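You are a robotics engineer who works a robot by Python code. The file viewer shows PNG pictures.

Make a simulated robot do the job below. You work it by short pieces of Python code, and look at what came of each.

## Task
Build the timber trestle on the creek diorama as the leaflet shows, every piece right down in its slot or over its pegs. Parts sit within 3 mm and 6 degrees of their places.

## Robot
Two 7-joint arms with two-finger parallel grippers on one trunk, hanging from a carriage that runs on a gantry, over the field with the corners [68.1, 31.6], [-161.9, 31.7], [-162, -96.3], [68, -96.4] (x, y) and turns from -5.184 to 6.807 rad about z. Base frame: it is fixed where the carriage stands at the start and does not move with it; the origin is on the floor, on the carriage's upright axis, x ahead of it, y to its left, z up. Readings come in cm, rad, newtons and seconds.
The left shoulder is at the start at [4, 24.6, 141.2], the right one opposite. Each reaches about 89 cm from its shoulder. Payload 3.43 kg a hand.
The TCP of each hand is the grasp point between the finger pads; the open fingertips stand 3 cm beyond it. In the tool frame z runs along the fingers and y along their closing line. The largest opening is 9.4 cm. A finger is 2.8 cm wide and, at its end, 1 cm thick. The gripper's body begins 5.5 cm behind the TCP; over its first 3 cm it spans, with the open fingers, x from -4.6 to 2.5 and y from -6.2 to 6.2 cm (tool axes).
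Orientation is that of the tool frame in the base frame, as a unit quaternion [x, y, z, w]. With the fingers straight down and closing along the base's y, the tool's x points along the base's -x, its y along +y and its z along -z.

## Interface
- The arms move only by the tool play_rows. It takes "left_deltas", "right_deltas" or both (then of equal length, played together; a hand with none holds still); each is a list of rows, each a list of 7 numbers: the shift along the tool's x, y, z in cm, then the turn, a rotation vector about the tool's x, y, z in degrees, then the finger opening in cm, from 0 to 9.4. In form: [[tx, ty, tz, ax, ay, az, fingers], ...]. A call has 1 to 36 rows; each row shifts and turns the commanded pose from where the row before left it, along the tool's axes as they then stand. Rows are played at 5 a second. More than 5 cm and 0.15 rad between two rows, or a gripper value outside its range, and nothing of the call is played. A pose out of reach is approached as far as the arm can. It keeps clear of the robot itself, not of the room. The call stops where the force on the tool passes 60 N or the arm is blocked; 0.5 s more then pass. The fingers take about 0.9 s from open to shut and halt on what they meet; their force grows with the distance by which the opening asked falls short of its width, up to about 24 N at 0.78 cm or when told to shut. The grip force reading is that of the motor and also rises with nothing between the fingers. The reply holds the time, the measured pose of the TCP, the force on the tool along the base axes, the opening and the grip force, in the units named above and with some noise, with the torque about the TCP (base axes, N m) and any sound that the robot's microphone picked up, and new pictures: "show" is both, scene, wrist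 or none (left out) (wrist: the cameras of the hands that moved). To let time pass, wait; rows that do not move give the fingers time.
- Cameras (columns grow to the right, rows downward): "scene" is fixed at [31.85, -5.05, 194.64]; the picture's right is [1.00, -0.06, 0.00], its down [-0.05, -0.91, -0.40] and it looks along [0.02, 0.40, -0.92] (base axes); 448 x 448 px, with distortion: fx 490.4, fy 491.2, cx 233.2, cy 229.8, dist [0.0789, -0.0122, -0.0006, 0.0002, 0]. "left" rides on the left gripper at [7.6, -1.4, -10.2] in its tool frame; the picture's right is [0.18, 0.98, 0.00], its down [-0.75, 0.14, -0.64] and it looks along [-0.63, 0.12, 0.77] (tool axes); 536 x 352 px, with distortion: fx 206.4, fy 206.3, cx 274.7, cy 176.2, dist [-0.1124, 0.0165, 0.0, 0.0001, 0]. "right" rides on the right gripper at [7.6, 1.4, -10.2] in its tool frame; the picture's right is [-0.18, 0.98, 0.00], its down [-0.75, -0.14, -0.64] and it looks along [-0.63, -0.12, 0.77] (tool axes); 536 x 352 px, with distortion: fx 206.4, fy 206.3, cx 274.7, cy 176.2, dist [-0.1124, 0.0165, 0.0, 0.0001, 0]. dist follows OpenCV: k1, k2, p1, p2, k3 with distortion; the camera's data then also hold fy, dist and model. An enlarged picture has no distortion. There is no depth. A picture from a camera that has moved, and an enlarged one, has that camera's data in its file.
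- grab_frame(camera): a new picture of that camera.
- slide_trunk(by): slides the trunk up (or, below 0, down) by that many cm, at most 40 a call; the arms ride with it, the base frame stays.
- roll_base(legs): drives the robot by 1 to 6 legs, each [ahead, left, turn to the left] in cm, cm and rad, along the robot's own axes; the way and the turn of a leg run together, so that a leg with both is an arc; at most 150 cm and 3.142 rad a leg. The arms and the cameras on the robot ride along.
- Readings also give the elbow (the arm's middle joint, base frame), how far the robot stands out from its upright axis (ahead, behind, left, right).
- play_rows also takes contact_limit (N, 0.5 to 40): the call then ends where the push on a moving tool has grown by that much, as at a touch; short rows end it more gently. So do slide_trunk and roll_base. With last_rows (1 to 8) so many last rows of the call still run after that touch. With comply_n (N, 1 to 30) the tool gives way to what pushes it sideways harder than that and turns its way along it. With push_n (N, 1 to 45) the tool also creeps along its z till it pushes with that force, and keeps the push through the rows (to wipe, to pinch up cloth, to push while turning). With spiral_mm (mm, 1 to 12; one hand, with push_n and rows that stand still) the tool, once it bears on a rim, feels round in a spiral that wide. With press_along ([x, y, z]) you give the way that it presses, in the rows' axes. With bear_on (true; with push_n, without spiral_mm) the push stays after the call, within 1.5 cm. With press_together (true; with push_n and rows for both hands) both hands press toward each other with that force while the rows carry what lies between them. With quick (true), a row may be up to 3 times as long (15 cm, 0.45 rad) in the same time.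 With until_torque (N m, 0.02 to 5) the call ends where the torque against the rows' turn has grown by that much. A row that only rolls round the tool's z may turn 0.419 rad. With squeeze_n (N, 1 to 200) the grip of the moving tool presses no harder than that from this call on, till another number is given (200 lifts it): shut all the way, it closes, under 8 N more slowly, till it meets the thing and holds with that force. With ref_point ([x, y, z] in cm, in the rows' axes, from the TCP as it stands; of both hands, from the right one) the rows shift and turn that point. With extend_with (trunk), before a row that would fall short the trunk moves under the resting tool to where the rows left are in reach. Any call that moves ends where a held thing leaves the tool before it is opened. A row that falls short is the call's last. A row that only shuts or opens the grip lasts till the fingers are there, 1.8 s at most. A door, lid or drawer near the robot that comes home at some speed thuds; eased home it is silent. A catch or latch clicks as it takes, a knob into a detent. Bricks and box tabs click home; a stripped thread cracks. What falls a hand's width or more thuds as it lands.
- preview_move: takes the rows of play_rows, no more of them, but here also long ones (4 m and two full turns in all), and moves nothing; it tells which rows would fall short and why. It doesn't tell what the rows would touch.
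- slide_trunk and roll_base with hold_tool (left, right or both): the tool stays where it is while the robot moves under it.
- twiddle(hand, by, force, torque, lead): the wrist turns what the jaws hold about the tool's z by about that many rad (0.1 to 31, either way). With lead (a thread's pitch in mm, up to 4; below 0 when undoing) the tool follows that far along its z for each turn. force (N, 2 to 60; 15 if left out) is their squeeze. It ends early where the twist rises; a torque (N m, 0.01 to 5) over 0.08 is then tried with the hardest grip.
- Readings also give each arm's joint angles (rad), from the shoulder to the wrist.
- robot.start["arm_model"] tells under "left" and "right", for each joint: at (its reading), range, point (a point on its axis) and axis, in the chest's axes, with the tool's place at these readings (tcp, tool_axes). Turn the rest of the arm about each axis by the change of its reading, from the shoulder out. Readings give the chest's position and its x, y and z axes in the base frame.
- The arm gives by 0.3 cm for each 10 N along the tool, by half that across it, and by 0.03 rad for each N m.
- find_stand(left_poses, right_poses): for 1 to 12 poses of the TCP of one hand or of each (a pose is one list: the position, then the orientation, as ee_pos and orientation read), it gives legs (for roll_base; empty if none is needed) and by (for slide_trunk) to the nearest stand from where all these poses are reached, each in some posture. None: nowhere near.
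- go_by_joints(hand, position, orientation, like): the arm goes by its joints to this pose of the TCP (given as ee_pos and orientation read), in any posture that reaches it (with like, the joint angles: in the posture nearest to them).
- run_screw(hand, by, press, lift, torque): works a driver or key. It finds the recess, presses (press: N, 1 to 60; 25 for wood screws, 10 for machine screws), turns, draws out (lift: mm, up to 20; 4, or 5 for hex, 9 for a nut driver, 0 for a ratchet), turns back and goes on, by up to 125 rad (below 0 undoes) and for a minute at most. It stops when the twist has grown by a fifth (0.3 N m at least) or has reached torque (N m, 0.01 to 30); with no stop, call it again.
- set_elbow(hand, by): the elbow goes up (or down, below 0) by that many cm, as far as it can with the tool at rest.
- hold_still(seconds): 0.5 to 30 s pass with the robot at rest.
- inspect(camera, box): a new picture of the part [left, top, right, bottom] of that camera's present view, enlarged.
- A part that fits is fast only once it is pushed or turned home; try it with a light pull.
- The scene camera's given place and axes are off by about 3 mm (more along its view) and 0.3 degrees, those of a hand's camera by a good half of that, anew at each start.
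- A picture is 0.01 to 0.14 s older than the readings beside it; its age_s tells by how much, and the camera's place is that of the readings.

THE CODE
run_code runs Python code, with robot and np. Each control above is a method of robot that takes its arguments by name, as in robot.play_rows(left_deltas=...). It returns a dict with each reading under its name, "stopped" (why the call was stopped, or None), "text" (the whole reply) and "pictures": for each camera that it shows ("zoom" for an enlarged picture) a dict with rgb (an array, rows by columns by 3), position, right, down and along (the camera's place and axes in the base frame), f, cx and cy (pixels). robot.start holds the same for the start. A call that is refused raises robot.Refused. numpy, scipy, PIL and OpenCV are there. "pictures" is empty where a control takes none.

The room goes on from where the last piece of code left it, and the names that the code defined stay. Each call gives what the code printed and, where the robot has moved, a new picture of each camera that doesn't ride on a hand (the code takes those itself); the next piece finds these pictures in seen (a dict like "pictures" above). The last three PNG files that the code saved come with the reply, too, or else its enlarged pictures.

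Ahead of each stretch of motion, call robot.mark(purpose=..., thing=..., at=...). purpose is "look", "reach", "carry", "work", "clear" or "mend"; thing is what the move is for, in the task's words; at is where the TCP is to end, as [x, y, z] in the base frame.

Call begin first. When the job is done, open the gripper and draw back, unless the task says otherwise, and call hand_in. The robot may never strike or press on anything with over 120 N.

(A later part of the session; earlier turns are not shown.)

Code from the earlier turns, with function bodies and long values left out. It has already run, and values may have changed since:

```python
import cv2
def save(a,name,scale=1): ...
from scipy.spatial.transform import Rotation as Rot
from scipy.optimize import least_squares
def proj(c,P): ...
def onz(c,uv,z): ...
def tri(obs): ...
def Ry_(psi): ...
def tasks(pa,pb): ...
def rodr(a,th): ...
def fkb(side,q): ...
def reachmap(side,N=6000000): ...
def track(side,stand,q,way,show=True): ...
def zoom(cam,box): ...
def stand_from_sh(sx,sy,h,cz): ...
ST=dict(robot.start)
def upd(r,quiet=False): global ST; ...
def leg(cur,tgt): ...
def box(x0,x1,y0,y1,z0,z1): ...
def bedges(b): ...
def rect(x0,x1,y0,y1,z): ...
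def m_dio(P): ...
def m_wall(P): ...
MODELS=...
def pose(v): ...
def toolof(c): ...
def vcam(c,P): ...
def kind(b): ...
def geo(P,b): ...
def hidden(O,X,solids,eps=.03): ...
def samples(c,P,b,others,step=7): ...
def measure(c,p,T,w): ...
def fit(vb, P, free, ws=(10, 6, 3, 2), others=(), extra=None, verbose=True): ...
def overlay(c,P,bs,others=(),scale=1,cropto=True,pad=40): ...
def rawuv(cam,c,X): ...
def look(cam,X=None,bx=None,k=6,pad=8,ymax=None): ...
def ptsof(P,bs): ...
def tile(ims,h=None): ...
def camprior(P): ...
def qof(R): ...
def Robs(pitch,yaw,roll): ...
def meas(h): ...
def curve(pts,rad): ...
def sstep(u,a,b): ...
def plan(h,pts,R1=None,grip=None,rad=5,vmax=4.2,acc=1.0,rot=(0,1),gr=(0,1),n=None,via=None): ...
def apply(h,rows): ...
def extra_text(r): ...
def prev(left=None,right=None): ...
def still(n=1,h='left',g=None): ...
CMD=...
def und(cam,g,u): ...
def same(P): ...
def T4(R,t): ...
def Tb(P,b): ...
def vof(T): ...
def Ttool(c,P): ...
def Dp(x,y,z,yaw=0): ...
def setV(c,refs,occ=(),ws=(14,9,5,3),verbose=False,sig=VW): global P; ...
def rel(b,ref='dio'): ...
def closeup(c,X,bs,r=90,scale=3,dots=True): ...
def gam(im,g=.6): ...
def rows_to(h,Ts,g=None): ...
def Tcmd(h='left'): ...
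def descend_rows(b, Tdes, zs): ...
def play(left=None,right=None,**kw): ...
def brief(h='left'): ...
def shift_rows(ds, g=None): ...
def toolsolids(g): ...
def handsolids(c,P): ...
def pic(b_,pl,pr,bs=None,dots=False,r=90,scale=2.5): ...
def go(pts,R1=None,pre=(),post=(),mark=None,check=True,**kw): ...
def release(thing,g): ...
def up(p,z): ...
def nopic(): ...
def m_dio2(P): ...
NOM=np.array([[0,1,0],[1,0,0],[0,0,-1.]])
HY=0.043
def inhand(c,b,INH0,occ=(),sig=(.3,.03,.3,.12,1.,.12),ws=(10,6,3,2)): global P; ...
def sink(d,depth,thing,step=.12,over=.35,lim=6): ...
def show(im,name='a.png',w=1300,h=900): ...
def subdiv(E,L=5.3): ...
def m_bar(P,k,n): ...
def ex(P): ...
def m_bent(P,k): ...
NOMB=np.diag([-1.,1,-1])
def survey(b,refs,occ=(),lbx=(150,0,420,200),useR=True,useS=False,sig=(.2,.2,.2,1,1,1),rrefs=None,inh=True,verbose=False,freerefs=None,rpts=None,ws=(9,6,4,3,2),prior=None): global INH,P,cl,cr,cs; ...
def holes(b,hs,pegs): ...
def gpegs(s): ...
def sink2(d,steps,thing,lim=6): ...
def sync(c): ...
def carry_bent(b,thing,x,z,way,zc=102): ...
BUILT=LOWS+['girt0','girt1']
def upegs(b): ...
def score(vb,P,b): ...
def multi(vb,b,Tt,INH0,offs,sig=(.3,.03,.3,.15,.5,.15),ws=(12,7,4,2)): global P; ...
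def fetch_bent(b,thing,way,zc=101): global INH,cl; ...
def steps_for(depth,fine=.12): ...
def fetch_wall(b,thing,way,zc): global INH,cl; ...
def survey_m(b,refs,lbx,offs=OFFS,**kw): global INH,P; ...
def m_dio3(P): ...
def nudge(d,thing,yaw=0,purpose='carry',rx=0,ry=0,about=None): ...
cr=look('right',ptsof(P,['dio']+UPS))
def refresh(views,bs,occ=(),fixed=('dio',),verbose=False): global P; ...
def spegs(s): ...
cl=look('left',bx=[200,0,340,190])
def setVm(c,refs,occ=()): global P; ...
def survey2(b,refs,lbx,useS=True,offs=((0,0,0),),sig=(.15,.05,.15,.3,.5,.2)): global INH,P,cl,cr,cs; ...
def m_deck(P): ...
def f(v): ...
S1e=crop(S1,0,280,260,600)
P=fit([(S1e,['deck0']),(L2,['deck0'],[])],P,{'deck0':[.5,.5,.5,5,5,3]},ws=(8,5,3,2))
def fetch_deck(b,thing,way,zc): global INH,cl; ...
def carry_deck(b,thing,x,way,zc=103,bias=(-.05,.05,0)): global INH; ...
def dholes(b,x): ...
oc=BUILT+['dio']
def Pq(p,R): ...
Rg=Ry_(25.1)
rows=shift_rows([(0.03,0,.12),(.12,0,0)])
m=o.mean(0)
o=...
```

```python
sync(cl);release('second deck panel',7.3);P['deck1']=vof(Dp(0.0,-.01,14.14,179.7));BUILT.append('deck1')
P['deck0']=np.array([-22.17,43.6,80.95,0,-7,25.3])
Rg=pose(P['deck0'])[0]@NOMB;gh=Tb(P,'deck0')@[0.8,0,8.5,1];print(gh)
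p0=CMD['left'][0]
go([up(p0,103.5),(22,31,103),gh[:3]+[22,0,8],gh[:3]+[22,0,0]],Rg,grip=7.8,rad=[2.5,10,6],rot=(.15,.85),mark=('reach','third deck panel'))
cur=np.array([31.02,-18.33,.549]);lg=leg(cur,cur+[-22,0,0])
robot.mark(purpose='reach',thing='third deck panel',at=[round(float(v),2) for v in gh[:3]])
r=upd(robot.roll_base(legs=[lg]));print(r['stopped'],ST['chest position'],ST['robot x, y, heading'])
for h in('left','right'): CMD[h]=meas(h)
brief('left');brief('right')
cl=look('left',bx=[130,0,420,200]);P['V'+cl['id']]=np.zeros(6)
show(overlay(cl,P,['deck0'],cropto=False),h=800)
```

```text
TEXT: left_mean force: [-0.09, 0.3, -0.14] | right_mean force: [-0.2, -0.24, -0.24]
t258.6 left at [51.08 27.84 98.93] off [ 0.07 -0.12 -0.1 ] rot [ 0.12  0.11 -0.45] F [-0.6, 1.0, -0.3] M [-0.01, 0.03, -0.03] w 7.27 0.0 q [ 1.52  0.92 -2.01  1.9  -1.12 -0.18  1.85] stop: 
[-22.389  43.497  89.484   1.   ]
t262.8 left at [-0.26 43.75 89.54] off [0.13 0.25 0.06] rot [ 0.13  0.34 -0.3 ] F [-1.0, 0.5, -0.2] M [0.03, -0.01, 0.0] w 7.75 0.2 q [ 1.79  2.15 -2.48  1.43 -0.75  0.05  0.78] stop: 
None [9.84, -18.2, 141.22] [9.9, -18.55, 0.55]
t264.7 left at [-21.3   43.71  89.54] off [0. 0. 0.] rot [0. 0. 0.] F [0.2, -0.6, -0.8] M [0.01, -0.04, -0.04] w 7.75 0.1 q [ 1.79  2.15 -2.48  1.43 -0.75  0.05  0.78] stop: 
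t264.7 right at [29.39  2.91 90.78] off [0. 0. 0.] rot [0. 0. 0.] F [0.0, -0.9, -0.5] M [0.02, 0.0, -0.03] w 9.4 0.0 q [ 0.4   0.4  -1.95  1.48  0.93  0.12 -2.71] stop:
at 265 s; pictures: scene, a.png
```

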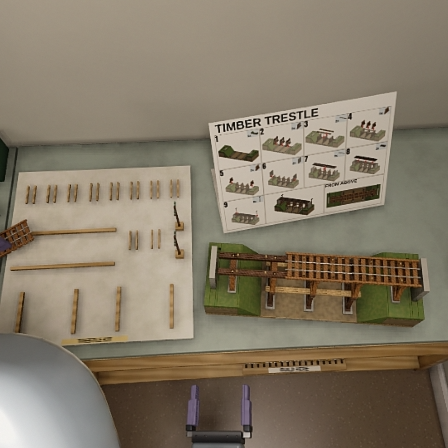

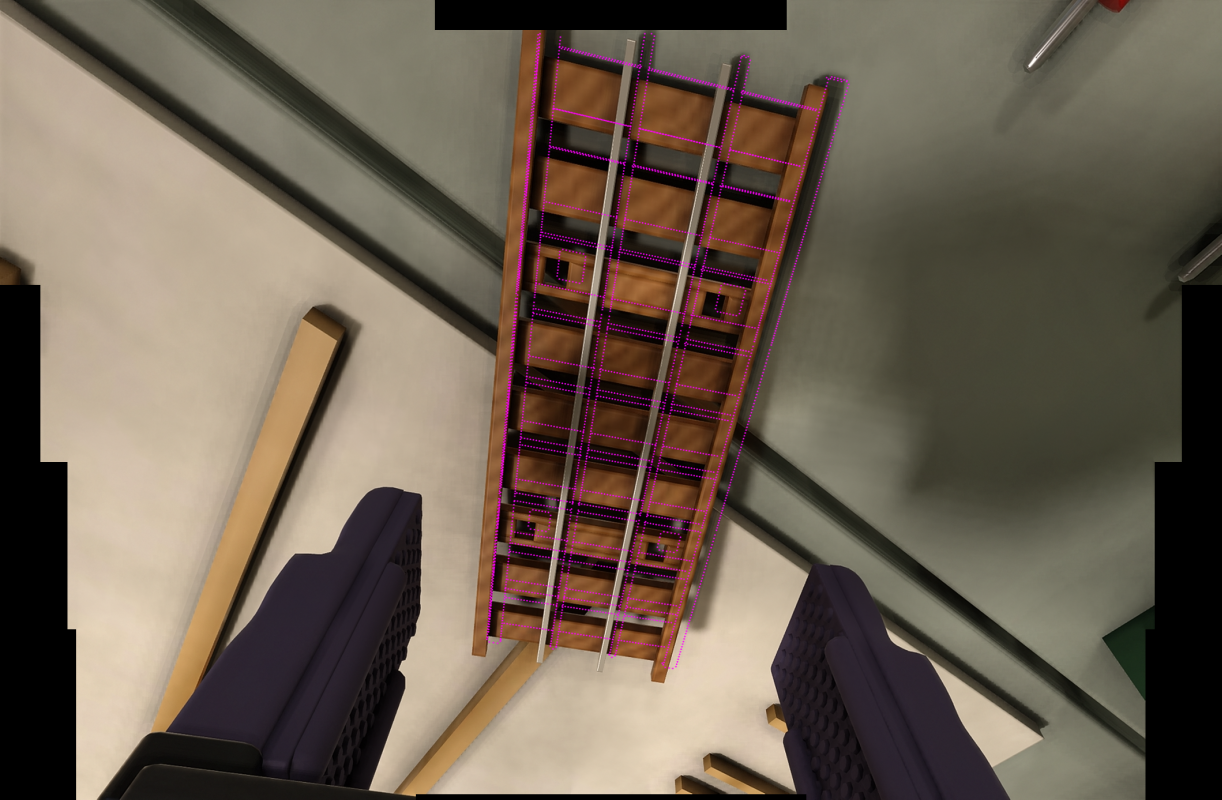

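```python
sc_=800/cl['rgb'].shape[0];c=vcam(cl,P)
ob=[((-6.92,2.9,.9),(826,88)),((6.92,2.9,.9),(664,682)),((6.92,-2.9,.9),(472,655)),((-6.92,-.91,.78),(631,41)),((-6.92,.91,.78),(726,66)),((6.92,-.91,.78),(540,662)),((6.92,.91,.78),(600,670))]
def f(v):
    R,t=pose(v);return np.concatenate([proj(c,R@np.array(a)+t)-np.array(u)/sc_ for a,u in ob])
s=least_squares(f,P['deck0']);print(s.x,np.abs(s.fun).max());P['deck0']=s.x.copy()
P=fit([(cl,['deck0'])],P,{'deck0':[.5,.5,.5,5,5,3]},ws=(5,3,2))
P=fit([(cl,['deck0']),(S1e,['deck0'])],P,{'deck0':[.5,.5,.5,5,5,3],'V'+cl['id']:[.1,.1,.1,.12,.12,.12]},ws=(9,5,3,2))
c=vcam(cl,P)
print('tray edge',[onz(c,np.array(u)/sc_,80.82) for u in((0,10),(490,345),(1043,735))])
print('batten end',[onz(c,np.array(u)/sc_,81.7) for u in((303,318),(335,340))])
T=Tb(P,'deck0')
for x in(-6.45,0,.8,2,6.45): print(x,(T@[x,-2.9,0,1])[:3],(T@[x,2.9,0,1])[:3])
print(np.linalg.inv(Ttool(cl,P))@T)
show(overlay(cl,P,['deck0']),h=600)
```

```text
[-21.868  43.383  81.113  -0.345 -10.818  25.128] 2.1823107574777225
l137/deck0 n2623 med0.22 in91%
  deck0 [-21.874  43.379  81.193   0.07   -9.991  25.069] +- [0.002 0.002 0.005 0.128 0.058 0.02 ]
l137/deck0 n2623 med0.22 in91%  s1e/deck0 n457 med0.26 in94%
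  deck0 [-21.816  43.363  81.156   0.077 -10.044  25.069] +- [0.036 0.034 0.077 0.136 0.11  0.082]
  Vl137 [ 0.052 -0.019 -0.036  0.014 -0.039 -0.001] +- [0.036 0.035 0.077 0.108 0.103 0.083]
tray edge [array([-21.394,  30.026,  80.82 ]), array([-21.527,  40.017,  80.82 ]), array([-21.464,  63.486,  80.82 ])]
batten end [array([-19.941,  36.321,  81.7  ]), array([-19.91 ,  37.061,  81.7  ])]
-6.45 [-26.34   38.046  80.027] [-28.799  43.299  80.035]
0 [-20.587  40.736  81.152] [-23.045  45.99   81.16 ]
0.8 [-19.874  41.07   81.292] [-22.332  46.323  81.299]
2 [-18.803  41.57   81.501] [-21.261  46.824  81.509]
6.45 [-14.834  43.427  82.277] [-17.292  48.68   82.285]
[[-0.998  0.001  0.057  1.582]
 [ 0.001  1.     0.005 -0.259]
 [-0.057  0.005 -0.998  8.23 ]
 [ 0.     0.     0.     1.   ]]
at 265 s; pictures: a.png
```

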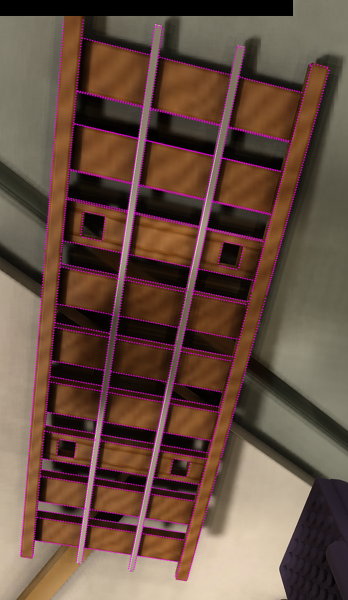

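```python
T=Tb(P,'deck0');Tg=T@T4(NOMB,[1.5,-HY,2.95]);Tt=Ttool(cl,P);Tn=Tg@np.linalg.inv(Tt)@Tcmd();print(Tn)
go([Tn[:3,3]+T[:3,2]*2.2,Tn[:3,3]],Tn[:3,:3],rad=2,acc=.6,rot=(0,.7),post=[5.],mark=('reach','third deck panel'))
cl=look('left',bx=[170,0,400,200]);P['V'+cl['id']]=np.zeros(6)
INH=multi([(cl,[])],'deck0',Ttool(cl,P),T4(NOMB,[1.5,HY,2.95]),[(x,0,z) for x in(-.15,0,.15) for z in(-.15,.15)],sig=(.3,.05,.3,.3,.5,.3))
show(overlay(cl,P,['deck0']),h=500)
```

```text
[[ -0.892  -0.423   0.157 -20.864]
 [ -0.416   0.906   0.075  43.633]
 [ -0.174   0.002  -0.985  84.347]
 [  0.      0.      0.      1.   ]]
t267.1 left at [-21.15  43.94  84.17] off [-0.29  0.31 -0.18] rot [-0.09  0.   -0.11] F [0.1, 0.2, 0.5] M [0.0, 0.03, -0.01] w 5.73 19.1 q [ 2.16  2.3  -2.56  1.22 -0.87 -0.04  0.5 ] stop: 
deck0 multi: scores [0.74 0.74 0.74 0.42 0.36 0.35] in hand [1.424 0.052 2.818] [-0.57  0.16 -0.2 ]
at 267 s; pictures: scene, a.png
```

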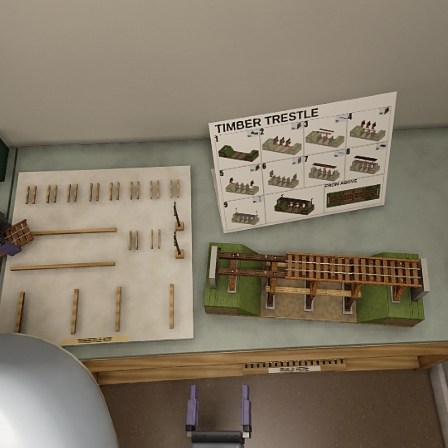

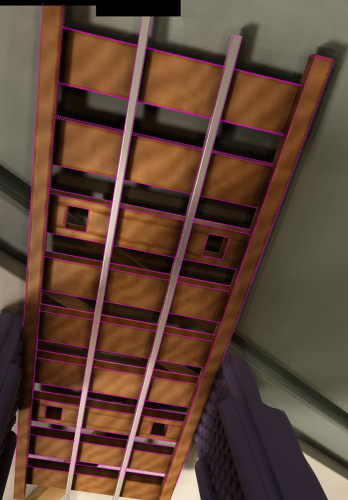

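```python
CMD['left']=(Ttool(cl,P)[:3,3]-[.05,.15,0],Rot.from_rotvec(np.radians([-.13,-.34,.3])).as_matrix()@CMD['left'][1])
carry_deck('deck0','third deck panel',-14,[(15,33,103)],zc=102.5,bias=(-.1,0,0))
oc=BUILT+['dio']
survey2('deck0',oc,(100,0,450,200),offs=[(0,0,0),(.1,0,.1),(-.1,0,-.1)]);o=dholes('deck0',-14)
show(overlay(cl,P,['deck0','str0','str1'],oc),h=600);show(overlay(cr,P,['deck0','deck1'],oc),'b.png',w=1500)
```

```text
[ 38.585  29.391 100.448] [-0.994  0.112  0.   ]
t272.3 left at [ 38.65  29.08 100.04] off [ 0.06 -0.31 -0.41] rot [ 0.35  0.1  -0.33] F [-0.6, 0.2, 0.0] M [0.01, -0.01, 0.01] w 5.73 19.4 q [ 1.57  0.68 -2.05  1.62 -1.1  -0.02  1.83] stop: 
V [0.57 0.57 0.5  0.42 0.37] [-0.01 -0.01 -0.03 -0.29  0.07  0.12]
deck0 multi: scores [0.72 0.72 0.65] in hand [1.422 0.05  2.818] [ 0.01 -0.08  0.01]
deck0 in diorama [-14.121  -0.244  15.33    0.419   0.255   0.065]
hole - peg tip: [-0.09 -0.25  0.3 ] [-0.14 -0.27  0.32] [-0.09 -0.24  0.27] [-0.14 -0.26  0.3 ]
at 272 s; pictures: scene, a.png, b.png
```

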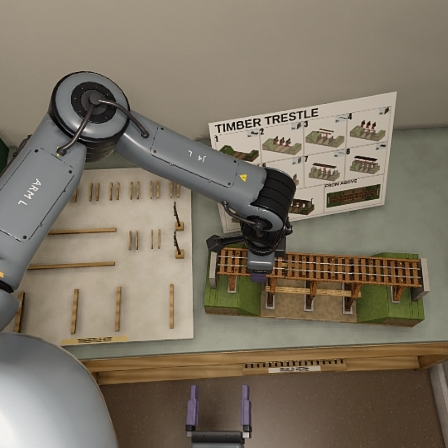

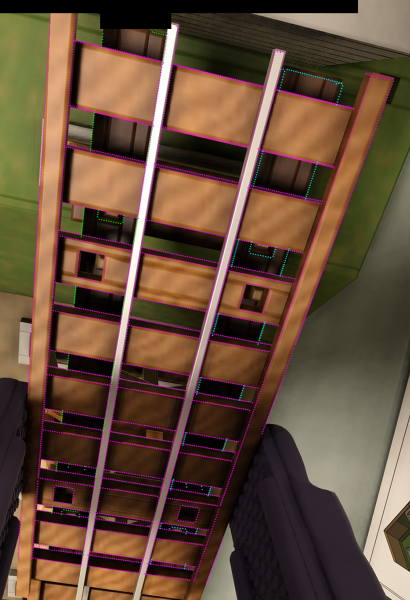

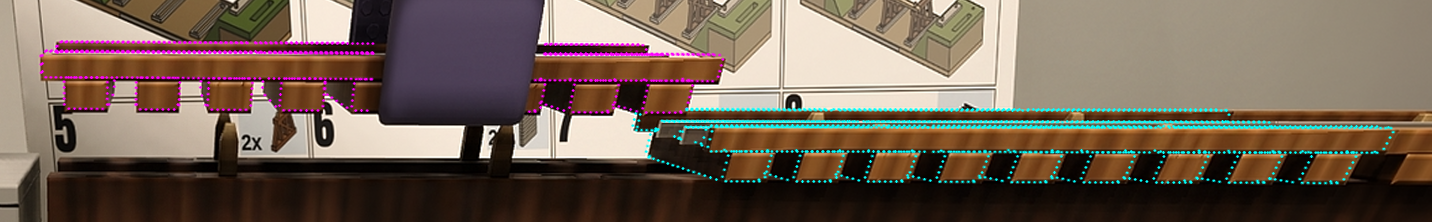

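```python
nudge((.11,.24,-.12),'third deck panel')
survey2('deck0',oc,(100,0,450,200),offs=[(0,0,0),(.05,0,-.1)]);o=dholes('deck0',-14);m=o.mean(0)
if np.abs(o[:,:2]).max()<.14:
    sink2((-.7*m[0],-.7*m[1]),[.1,.12,.12,.15,.2,.15,.12,.12,.12,.12,.12,.12],'third deck panel')
    survey2('deck0',oc,(100,0,450,200),offs=[(0,0,0),(.05,0,-.1)]);o=dholes('deck0',-14)
show(overlay(cl,P,['deck0'],oc),h=500);show(overlay(cr,P,['deck0','deck1'],oc),'b.png',w=1500)
```

```text
t273.0 left at [38.88 29.25 99.97] off [ 0.16 -0.37 -0.36] rot [ 0.35  0.1  -0.33] F [0.2, 0.4, -0.1] M [-0.03, 0.0, -0.01] w 5.73 19.3 q [ 1.57  0.68 -2.05  1.6  -1.1  -0.02  1.83] stop: 
V [0.43 0.43 0.39 0.33 0.33] [-0.1   0.    0.05 -0.29  0.35  0.  ]
deck0 multi: scores [0.56 0.56] in hand [1.427 0.051 2.818] [ 0.03  0.29 -0.01]
deck0 in diorama [-13.945  -0.035  15.225   0.435   0.793  -0.024]
hole - peg tip: [ 0.08 -0.03  0.22] [ 0.04 -0.05  0.24] [ 0.08 -0.04  0.13] [ 0.04 -0.06  0.16]
t275.9 left at [38.85 29.43 99.08] off [ 0.17 -0.22  0.  ] rot [ 0.23 -0.01 -0.33] F [0.7, 0.1, -0.1] M [-0.02, -0.03, 0.02] w 5.73 18.9 q [ 1.55  0.67 -2.05  1.59 -1.08 -0.03  1.82] stop: stopped in row 12 (left hand): the force on the tool changed by as much as was asked; the 
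V [0.52 0.51 0.43 0.3  0.26] [-0.11  0.04  0.05 -0.38  0.01 -0.02]
deck0 multi: scores [0.66 0.66] in hand [1.428 0.05  2.793] [ 0.38 -0.29  0.09]
deck0 in diorama [-14.085   0.052  14.188  -0.032   0.11   -0.165]
hole - peg tip: [-0.06  0.06 -0.84] [-0.1   0.04 -0.84] [-0.06  0.04 -0.85] [-0.1   0.02 -0.85]
at 276 s; pictures: scene, a.png, b.png
```

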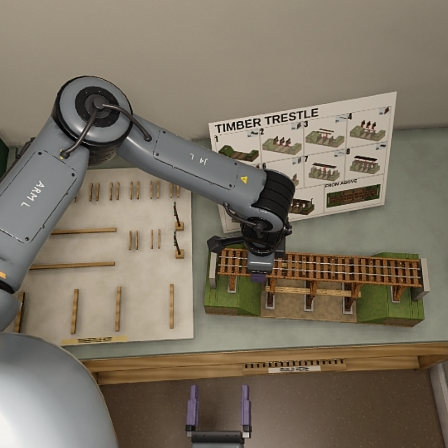

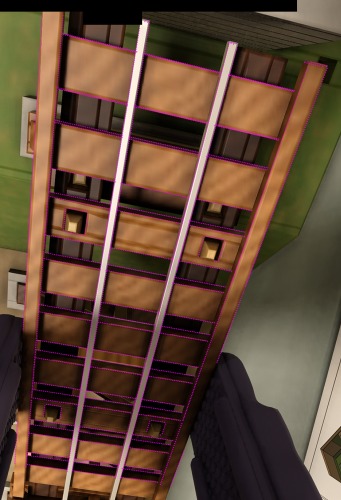

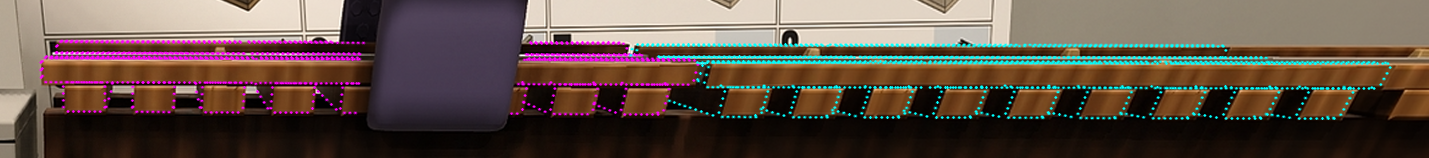

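```python
X=np.array([[20.5,36,80.8],[20.5,48.5,93],[19,36,93],[22,48,80.8]])
cs=look('scene',X,pad=6);cr=look('right',X,pad=10);setVprev=[k for k in P if k.startswith('Vr')][-1];P['V'+cr['id']]=P[setVprev].copy()
a=zoom('scene',[228,198,264,230])['rgb'];b=zoom('scene',[322,180,385,215])['rgb']
show(tile([gam(cs['rgb']),gam(cr['rgb'])],800),w=1500);show(tile([a,b],600),'b.png')
print(cs['rgb'].shape,cr['rgb'].shape)
```

```text
(485, 450, 3) (633, 647, 3)
at 276 s; pictures: a.png, b.png
```

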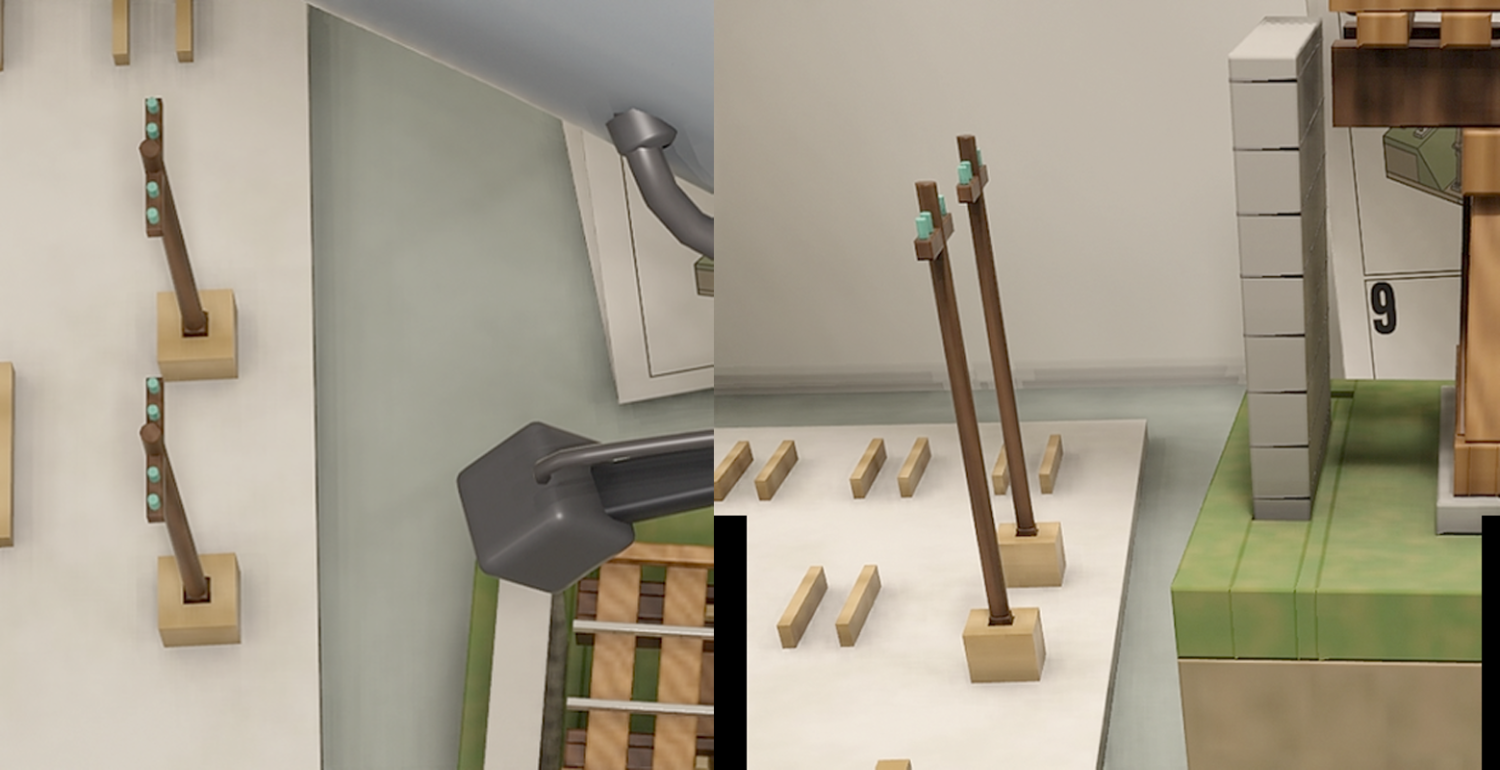

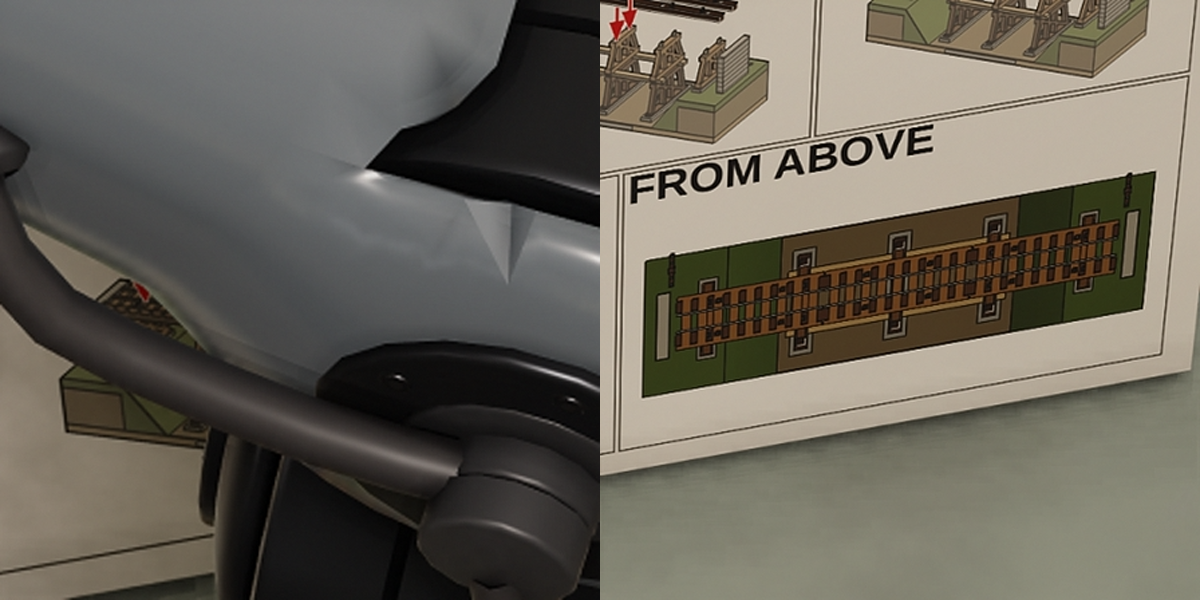

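```python
fs,fr_=770/485,770/633
def us(u): return (np.array(u)+.5)/fs-.5
def ur(u): return (np.array(u)-[714,0]+.5)/fr_-.5
setV(cr,['dio','wall0','up3'],BUILT,ws=(6,4,2),sig=[.05,.05,.05,.03,.03,.03])
cS,cR=vcam(cs,P),vcam(cr,P)
for n,a,b in(('near top',(151,432),(926,184)),('far top',(150,149),(966,137)),('near foot',(197,590),(1000,617)),('far foot',(195,323),(1026,529)),('near arm end top',(155,513),(923,240))):
    print(n,*tri([(cS,us(a)),(cR,ur(b))]))
sync(cl);release('third deck panel',7.3);P['deck0']=vof(Dp(-14.03,.02,14.14));BUILT.append('deck0')
top=tri([(cS,us((151,432))),(cR,ur((926,184)))])[0];POLE_N=top;POLE_F=tri([(cS,us((150,149))),(cR,ur((966,137)))])[0]
p0=CMD['left'][0];g=top+[0,0,4.3]
go([up(p0,103),up(g,103),g],Ry_(-90),grip=2.6,gr=(.25,.8),rad=[2.5,4],rot=(.2,.85),mark=('reach','first telegraph pole'))
cl=look('left',bx=[200,20,360,190]);P['V'+cl['id']]=np.zeros(6)
im=cl['rgb'].copy();c=vcam(cl,P)
for X in(POLE_N,POLE_F): cv2.circle(im,tuple(proj(c,X).astype(int)),3,(255,0,255),-1);print(proj(c,X))
print(im.shape);show(im,h=1000)
```

```text
near top [20.543 38.214 92.717] [np.float64(0.014241103074658434), np.float64(0.014241103074660791)]
far top [20.547 45.666 92.737] [np.float64(0.015823260266863842), np.float64(0.015823260266872963)]
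near foot [20.544 38.154 82.283] [np.float64(0.03476123955099735), np.float64(0.034761239551003)]
far foot [20.539 45.68  82.277] [np.float64(0.04280025286366164), np.float64(0.04280025286366331)]
near arm end top [20.543 36.494 91.853] [np.float64(0.007241498804215626), np.float64(0.007241498804217118)]
TEXT: left_mean force: [0.15, -0.13, 0.14] | right_mean force: [-0.13, -0.33, 0.24]
t276.6 left at [38.84 29.43 99.08] off [ 0.19 -0.12  0.07] rot [ 0.23 -0.01 -0.33] F [-0.1, 0.4, 0.3] M [0.01, 0.05, -0.02] w 7.27 0.1 q [ 1.55  0.67 -2.05  1.59 -1.08 -0.03  1.82] stop: 
t283.3 left at [20.73 38.14 97.18] off [ 0.19 -0.07  0.16] rot [-0.16  0.32 -0.32] F [-0.3, -0.2, 0.1] M [-0.02, -0.02, -0.01] w 2.63 0.0 q [ 1.56  1.2  -2.14  1.81 -1.   -0.13  0.02] stop: 
[517.033 745.835]
[659.371  24.332]
(1112, 1117, 3)
at 283 s; pictures: scene, a.png
```

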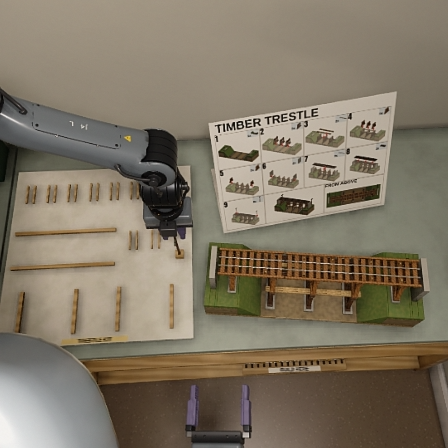

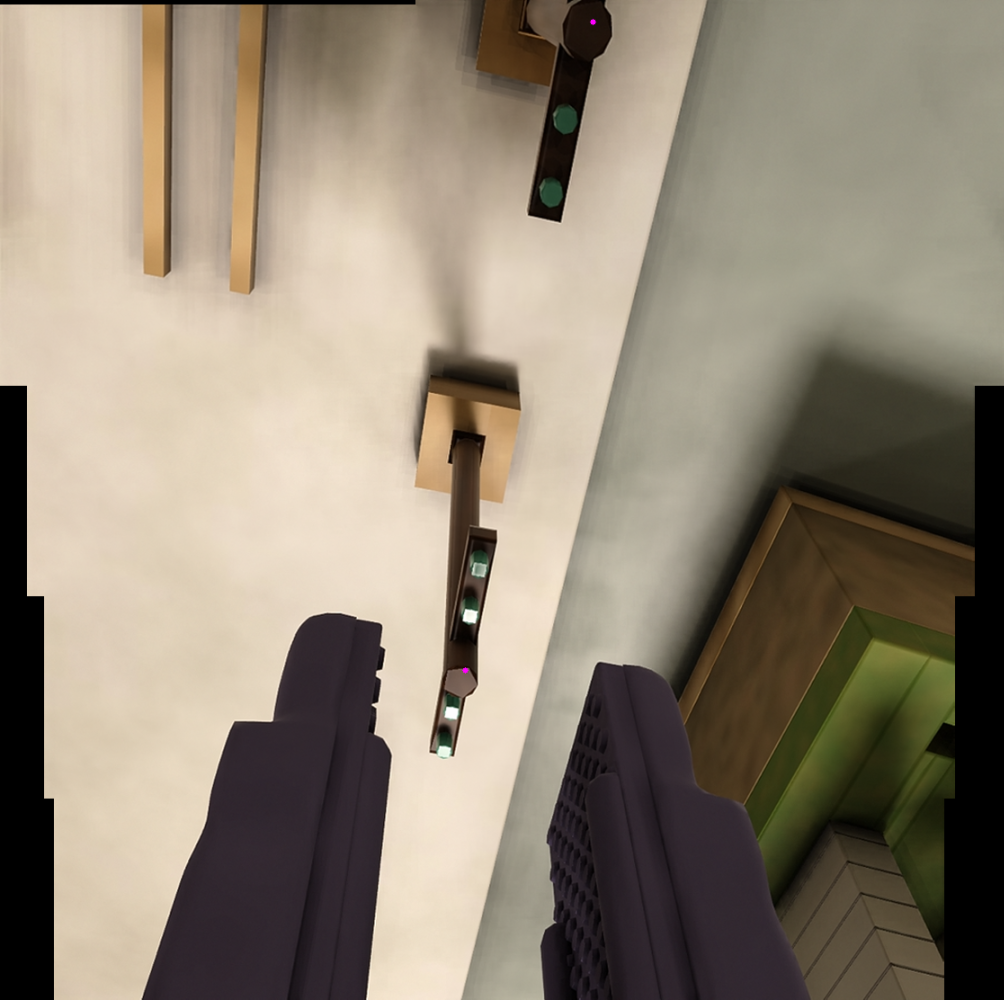

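```python
sc_=1000/1112;c=vcam(cl,P);Tt=Ttool(cl,P);print(Tt[:3,3])
top=onz(c,np.array((461,682))/sc_,92.72);foot=onz(c,np.array((466,450))/sc_,82.25);print(top,foot)
want=top+[-HY,0,.75];d=want-Tt[:3,3];print(d)
go([CMD['left'][0]+d],acc=.6,post=[0.],mark=('reach','first telegraph pole'))
cl=look('left',bx=[220,40,320,170]);P['V'+cl['id']]=np.zeros(6);print(cl['rgb'].shape)
show(cl['rgb'],h=900)
```

```text
[20.618 38.218 97.287]
[20.518 38.026 92.72 ] [20.485 38.072 82.25 ]
[-0.143 -0.192 -3.817]
t285.6 left at [20.46 38.03 93.57] off [0.06 0.01 0.37] rot [-0.    0.32 -0.32] F [-0.3, 0.1, 0.2] M [-0.02, 0.02, 0.0] w 0.41 24.6 q [ 1.42  1.16 -2.1   1.73 -0.93 -0.16 -0.02] stop: 
(832, 677, 3)
at 286 s; pictures: scene, a.png
```

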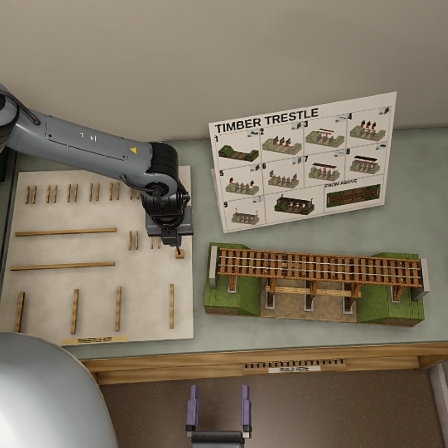

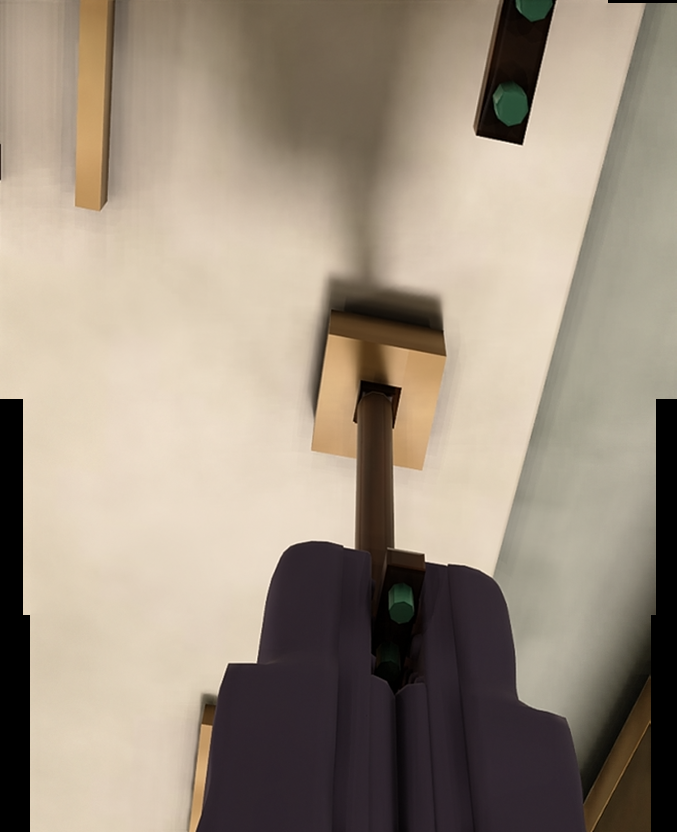

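```python
Tt=Ttool(cl,P);f0=onz(vcam(cl,P),(378,405),82.25);I=np.linalg.inv(Tt)@np.r_[f0,1];print(Tt[:3,3],f0,I)
CMD['left']=(np.r_[CMD['left'][0][:2],93.45],CMD['left'][1])
hole=Dp(-21.5,6.0,6.32)[:3,3];tgt=hole+[-.05,.05,12.73+.7];p0=CMD['left'][0];print(hole)
go([up(p0,103.5),up(tgt,103.5),tgt],Ry_(-90+P['dio'][5]+.2),rad=[2.5,1.5],rot=(.45,.9),acc=.6,mark=('carry','first telegraph pole'))
oc=BUILT+['dio']
cl=look('left',bx=[150,0,470,190]);setVm(cl,oc)
T=Ttool(cl,P);Ft=(T@[0,HY,12.73,1])[:3];print('foot guess',(np.linalg.inv(Tb(P,'dio'))@np.r_[Ft,1])[:3])
cr=look('right',ptsof(P,['dio']));setV(cr,oc,ws=(9,5,3,2));cs=look('scene',np.array([hole-2,hole+2,hole+[0,0,14]]),pad=4)
def cu(c,X,r=60,scale=4):
    u=proj(vcam(c,P),X).astype(int);x0=max(0,u[0]-r);y0=max(0,u[1]-r);print(c['id'],'origin',x0,y0,'scale',scale)
    return gam(cv2.resize(c['rgb'][y0:y0+2*r,x0:x0+2*r],None,fx=scale,fy=scale,interpolation=cv2.INTER_CUBIC),.7)
save(np.hstack([cu(cl,Ft),cu(cr,Ft),cu(cs,Ft)]),'a.png');show(overlay(cl,P,['dio','wall0','up3','deck0'],oc,cropto=False),'b.png',w=1100)
```

```text
[20.572 38.054 93.546] [20.66  38.074 82.25 ] [ 0.053  0.136 11.296  1.   ]
[30.496 36.405 88.35 ]
t288.4 left at [ 30.85  36.24 101.65] off [ 0.4  -0.22 -0.13] rot [-0.08  0.09 -0.41] F [0.7, 0.4, -0.5] M [-0.01, 0.02, 0.02] w 0.41 24.0 q [ 1.57  0.97 -1.99  1.7  -1.16 -0.05  0.05] stop: 
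V [0.63 0.63 0.63 0.63 0.35] [ 0.11  0.15  0.11 -0.44  0.14 -0.05]
foot guess [-21.323   6.171   6.949]
l152 origin 849 730 scale 4
r153 origin 151 146 scale 4
s154 origin 30 91 scale 4
at 288 s; pictures: scene, a.png, b.png
```

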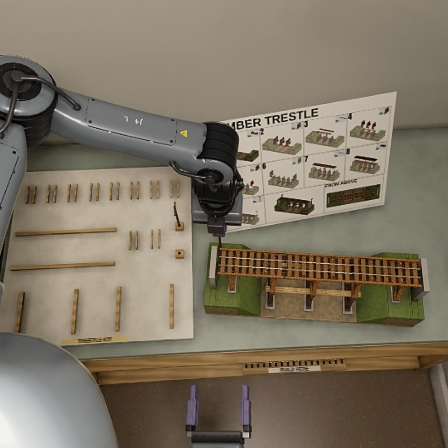

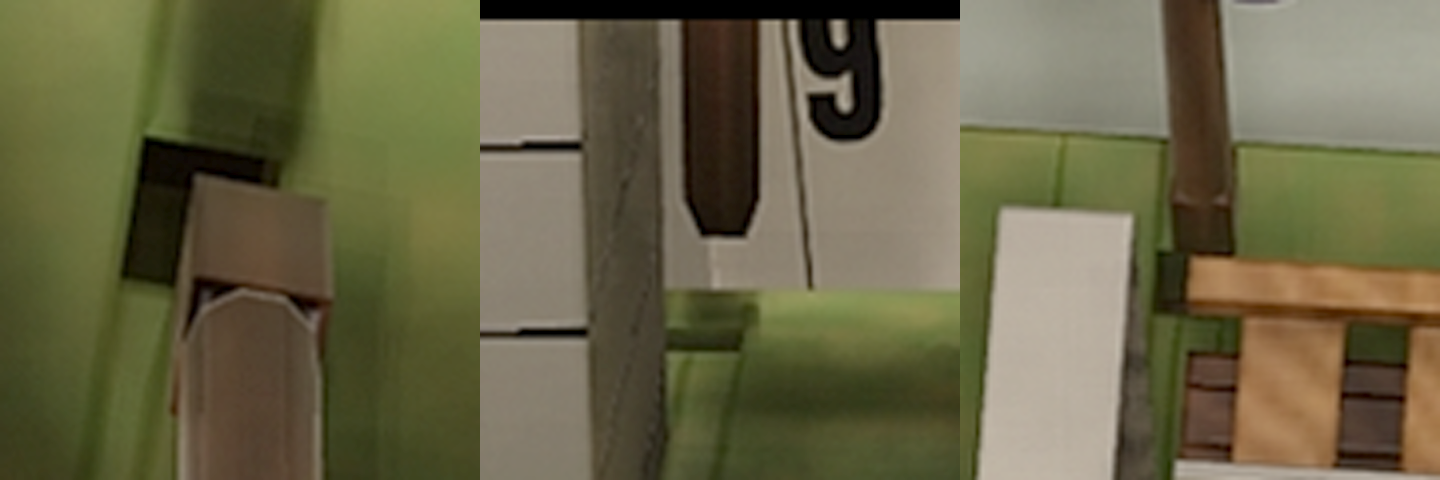

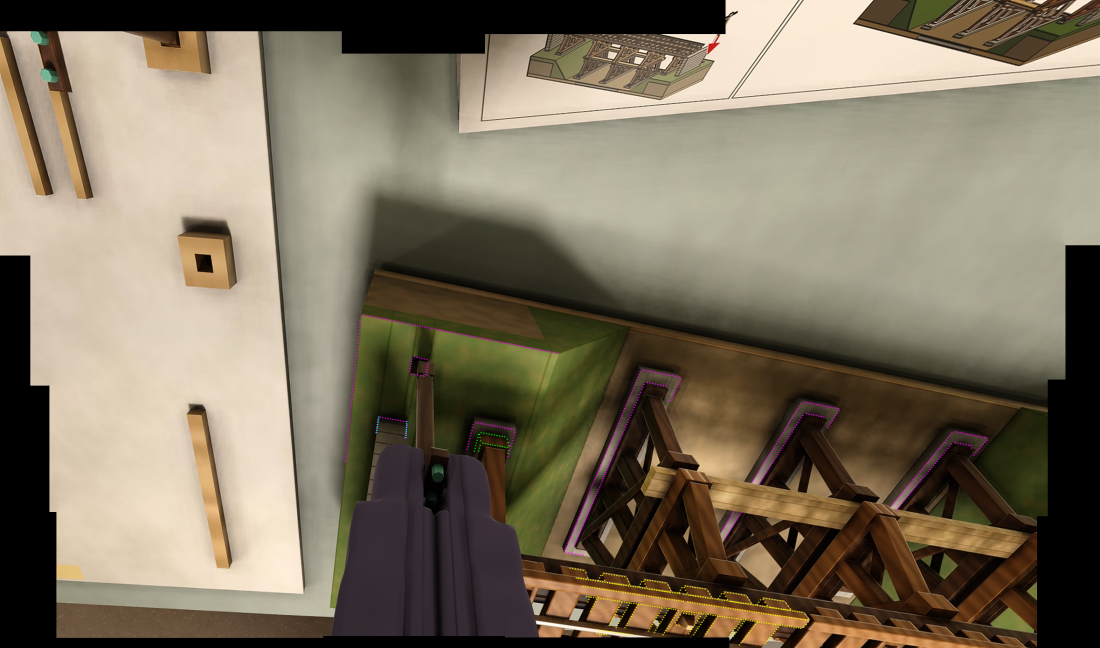

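```python
def m_pole(P):
    w,t,h0,h1=P['Pw'],P['Pt'],P['Ph0'],P['Ph1'];b=box(-w,w,-w,w,h0,h1);tp=box(-t,t,-t,t,0,h0)
    arm=box(-P['Paw'],P['Paw'],-P['Pal'],P['Pal'],P['Pa0'],P['Pa1'])
    a=np.linspace(0,2*np.pi,10,endpoint=False);sh=np.array([(r*np.cos(x),r*np.sin(x),z) for r,z in((.29,h1),(.25,11.9)) for x in a])
    return bedges(b)+[(b[i],tp[i]) for i in(0,2,4,6)]+rect(-t,t,-t,t,0)+bedges(arm),[np.vstack([b,tp]),arm,sh]
MODELS['pole']=m_pole
P.update(Pw=.3,Pt=.16,Ph0=.3,Ph1=1.4,Paw=.19,Pal=1.7,Pa0=10.6,Pa1=11.03)
def pole_views(b):
    global cr,cs
    T=Ttool(cl,P);xs=[s@T[:3,:3].T+T[:3,3] for s in toolsolids(cl['grip'])]
    cr=look('right',ptsof(P,['dio',b]));cr['xs']=xs;setV(cr,oc,ws=(9,5,3,2))
    cs=look('scene',ptsof(P,[b]),pad=5);cs['xs']=xs+[box(-5.5,5.5,-6,6,-35,-8)@T[:3,:3].T+T[:3,3]]
    return [(cl,oc),(cr,oc),(cs,oc)]
INH=T4(NOM,[0,HY,12.73]);P['pole0']=vof(T@INH);vb=pole_views('pole0')
INH=multi(vb,'pole0',Ttool(cl,P),INH,[(x,0,z) for x in(-.1,0,.1) for z in(-.1,.1)],sig=(.2,.15,.2,.5,.7,1.5),ws=(8,5,3,2));print(rel('pole0'))
P=fit([(c,['pole0'],o_) for c,o_ in vb],P,{'pole0':[.1,.1,.1,.4,.4,1.],**{k:.05 for k in 'Pw Pt Ph0 Ph1 Paw Pal Pa0 Pa1'.split()}},ws=(4,3,2));print(rel('pole0'))
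INH=np.linalg.inv(Ttool(cl,P))@Tb(P,'pole0')
def polepic(b):
    X=Tb(P,b)[:3,3]+[0,0,.5];show(gam(tile([closeup(c,X,[b,'dio'],r=55,scale=4) for c in(cl,cr,cs)])),w=1320)
polepic('pole0')
```

```text
pole0 multi: scores [0.61 0.61 0.59 0.56 0.54 0.53] in hand [ 0.004  0.058 12.639] [-0.   -0.52 -0.15]
[-21.307   6.176   7.039  -1.09    0.126   0.047]
l152/pole0 n50 med0.25 in92%  r155/pole0 n19 med0.26 in100%  s156/pole0 n9 med0.32 in89%
  pole0 [30.704 36.567 89.076 -1.308  0.229 -6.177] +- [0.005 0.018 0.022 0.134 0.107 0.599]
  Pw 0.295(0.005), Pt 0.177(0.035), Ph0 0.286(0.042), Ph1 1.402(0.043), Paw 0.203(0.004), Pal 1.656(0.024), Pa0 10.613(0.035), Pa1 11.038(0.035)
[-21.312   6.184   7.046  -1.308   0.229   0.257]
at 288 s; pictures: a.png
```

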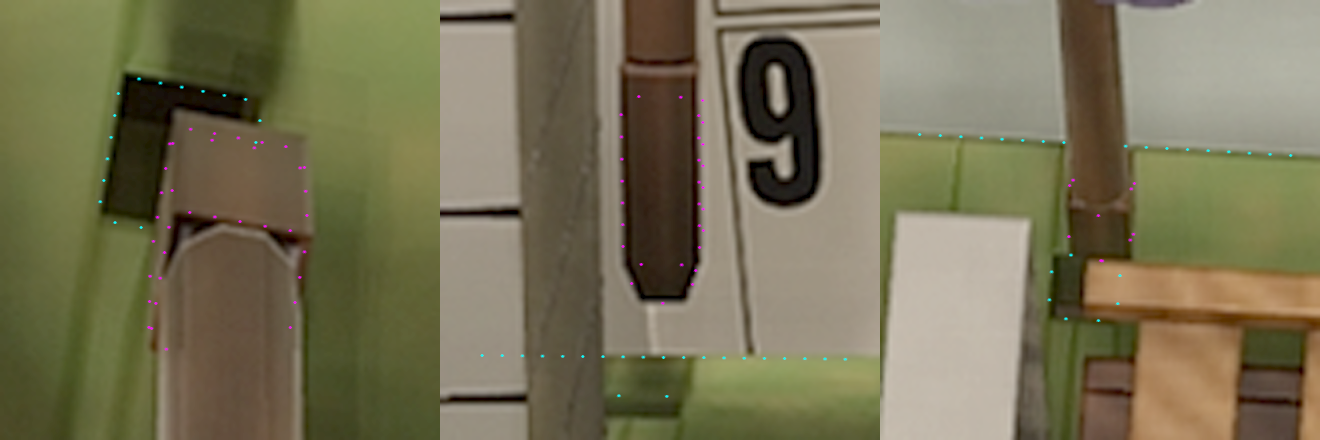

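```python
P.update(Ph1=1.66,Pw=.3,Pt=.17,Ph0=.28,Paw=.2,Pal=1.7)
INH=multi(vb,'pole0',Ttool(cl,P),T4(NOM,[.03,HY,12.65]),[(x,0,z) for x in(-.1,0,.1) for z in(-.05,.05)],sig=(.2,.15,.2,.5,.7,1.),ws=(7,5,3,2));print(rel('pole0'))
P=fit([(c,['pole0'],o_) for c,o_ in vb],P,{'pole0':[.1,.1,.1,.4,.4,1.],**{k:.05 for k in 'Ph0 Ph1 Pal Pa0 Pa1'.split()}},ws=(3,2));v=rel('pole0');print(v)
INH=np.linalg.inv(Ttool(cl,P))@Tb(P,'pole0');polepic('pole0')
```

```text
pole0 multi: scores [0.69 0.69 0.65 0.65 0.62 0.62] in hand [ 0.072  0.054 12.65 ] [ 0.08 -0.18 -0.21]
[-21.312   6.245   7.028  -0.751   0.213   0.106]
l152/pole0 n54 med0.37 in93%  r155/pole0 n23 med0.19 in87%  s156/pole0 n9 med0.39 in89%
  pole0 [30.71  36.622 89.054 -0.79   0.227 -6.222] +- [0.005 0.011 0.019 0.136 0.102 0.58 ]
  Ph0 0.279(0.035), Ph1 1.620(0.026), Pal 1.697(0.027), Pa0 10.620(0.035), Pa1 11.039(0.034)
[-21.311   6.239   7.023  -0.79    0.227   0.212]
at 288 s; pictures: a.png
```

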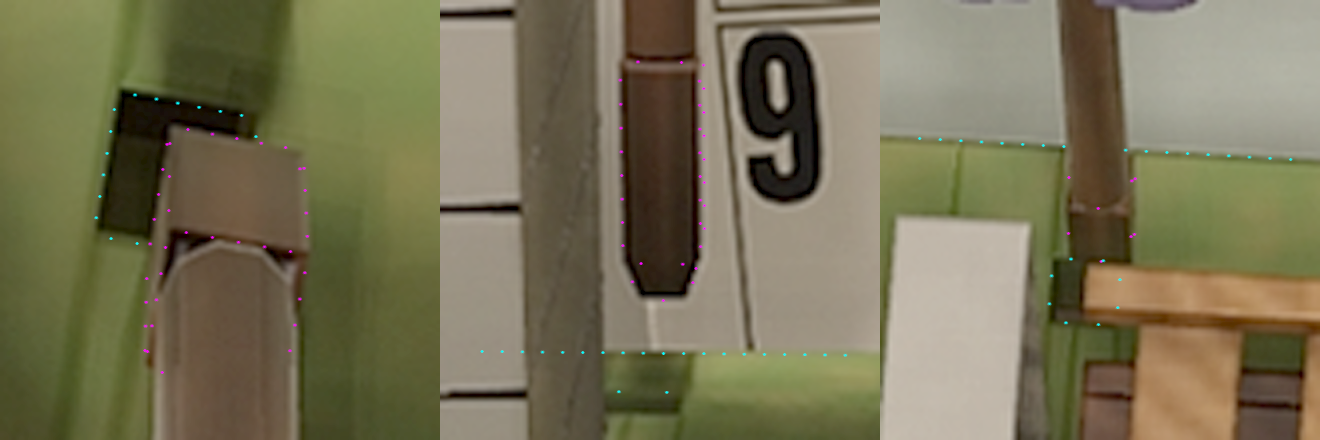

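```python
def survey_pole(b,lbx,offs=((0,0,0),)):
    global cl,INH,vb
    cl=look('left',bx=list(lbx));P[b]=vof(Ttool(cl,P)@INH);setVm(cl,oc,[b]);P[b]=vof(Ttool(cl,P)@INH);vb=pole_views(b)
    INH=multi(vb,b,Ttool(cl,P),INH,offs,sig=(.1,.08,.08,.4,.5,.7),ws=(6,4,3,2));v=rel(b);print(b,v);return v
nudge((-.18,-.22,-.48),'first telegraph pole')
v=survey_pole('pole0',(150,0,470,190))
if abs(v[0]+21.5)<.12 and abs(v[1]-6)<.12:
    sink2((-.7*(v[0]+21.5),-.7*(v[1]-6)),[.1,.12,.12,.15,.2,.2,.2,.15,.12,.12,.12,.12,.12,.12],'first telegraph pole',lim=5)
    v=survey_pole('pole0',(150,0,470,190))
polepic('pole0')
```

```text
t289.3 left at [ 30.54  36.35 101.33] off [0.3  0.09 0.03] rot [-0.16  0.01 -0.41] F [0.2, 0.0, -0.1] M [-0.02, -0.02, 0.01] w 0.41 23.8 q [ 1.56  0.98 -1.99  1.7  -1.15 -0.06  0.05] stop: 
V [0.65 0.65 0.65 0.44 0.34] [ 0.12  0.17  0.05 -0.46  0.12 -0.06]
pole0 multi: scores [0.6] in hand [ 0.06   0.054 12.673] [-0.01  0.01  0.11]
pole0 [-21.501   6.065   6.505  -0.742   0.212   0.033]
t292.0 left at [30.52 36.19 99.64] off [ 0.28 -0.02 -0.06] rot [-0.16  0.01 -0.41] F [0.4, -0.2, 0.7] M [0.01, 0.0, 0.01] w 0.41 24.6 q [ 1.53  0.96 -2.    1.68 -1.12 -0.07  0.04] stop: stopped in row 11 (left hand): the force on the tool changed by as much as was asked; the 
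V [0.68 0.68 0.68 0.44 0.23] [ 0.07  0.1  -0.14 -0.2   0.15 -0.12]
pole0 multi: scores [0.54] in hand [ 0.072  0.09  12.658] [-0.08  0.03 -0.76]
pole0 [-21.489   6.005   4.915  -0.544   0.082   0.753]
at 292 s; pictures: scene, a.png
```

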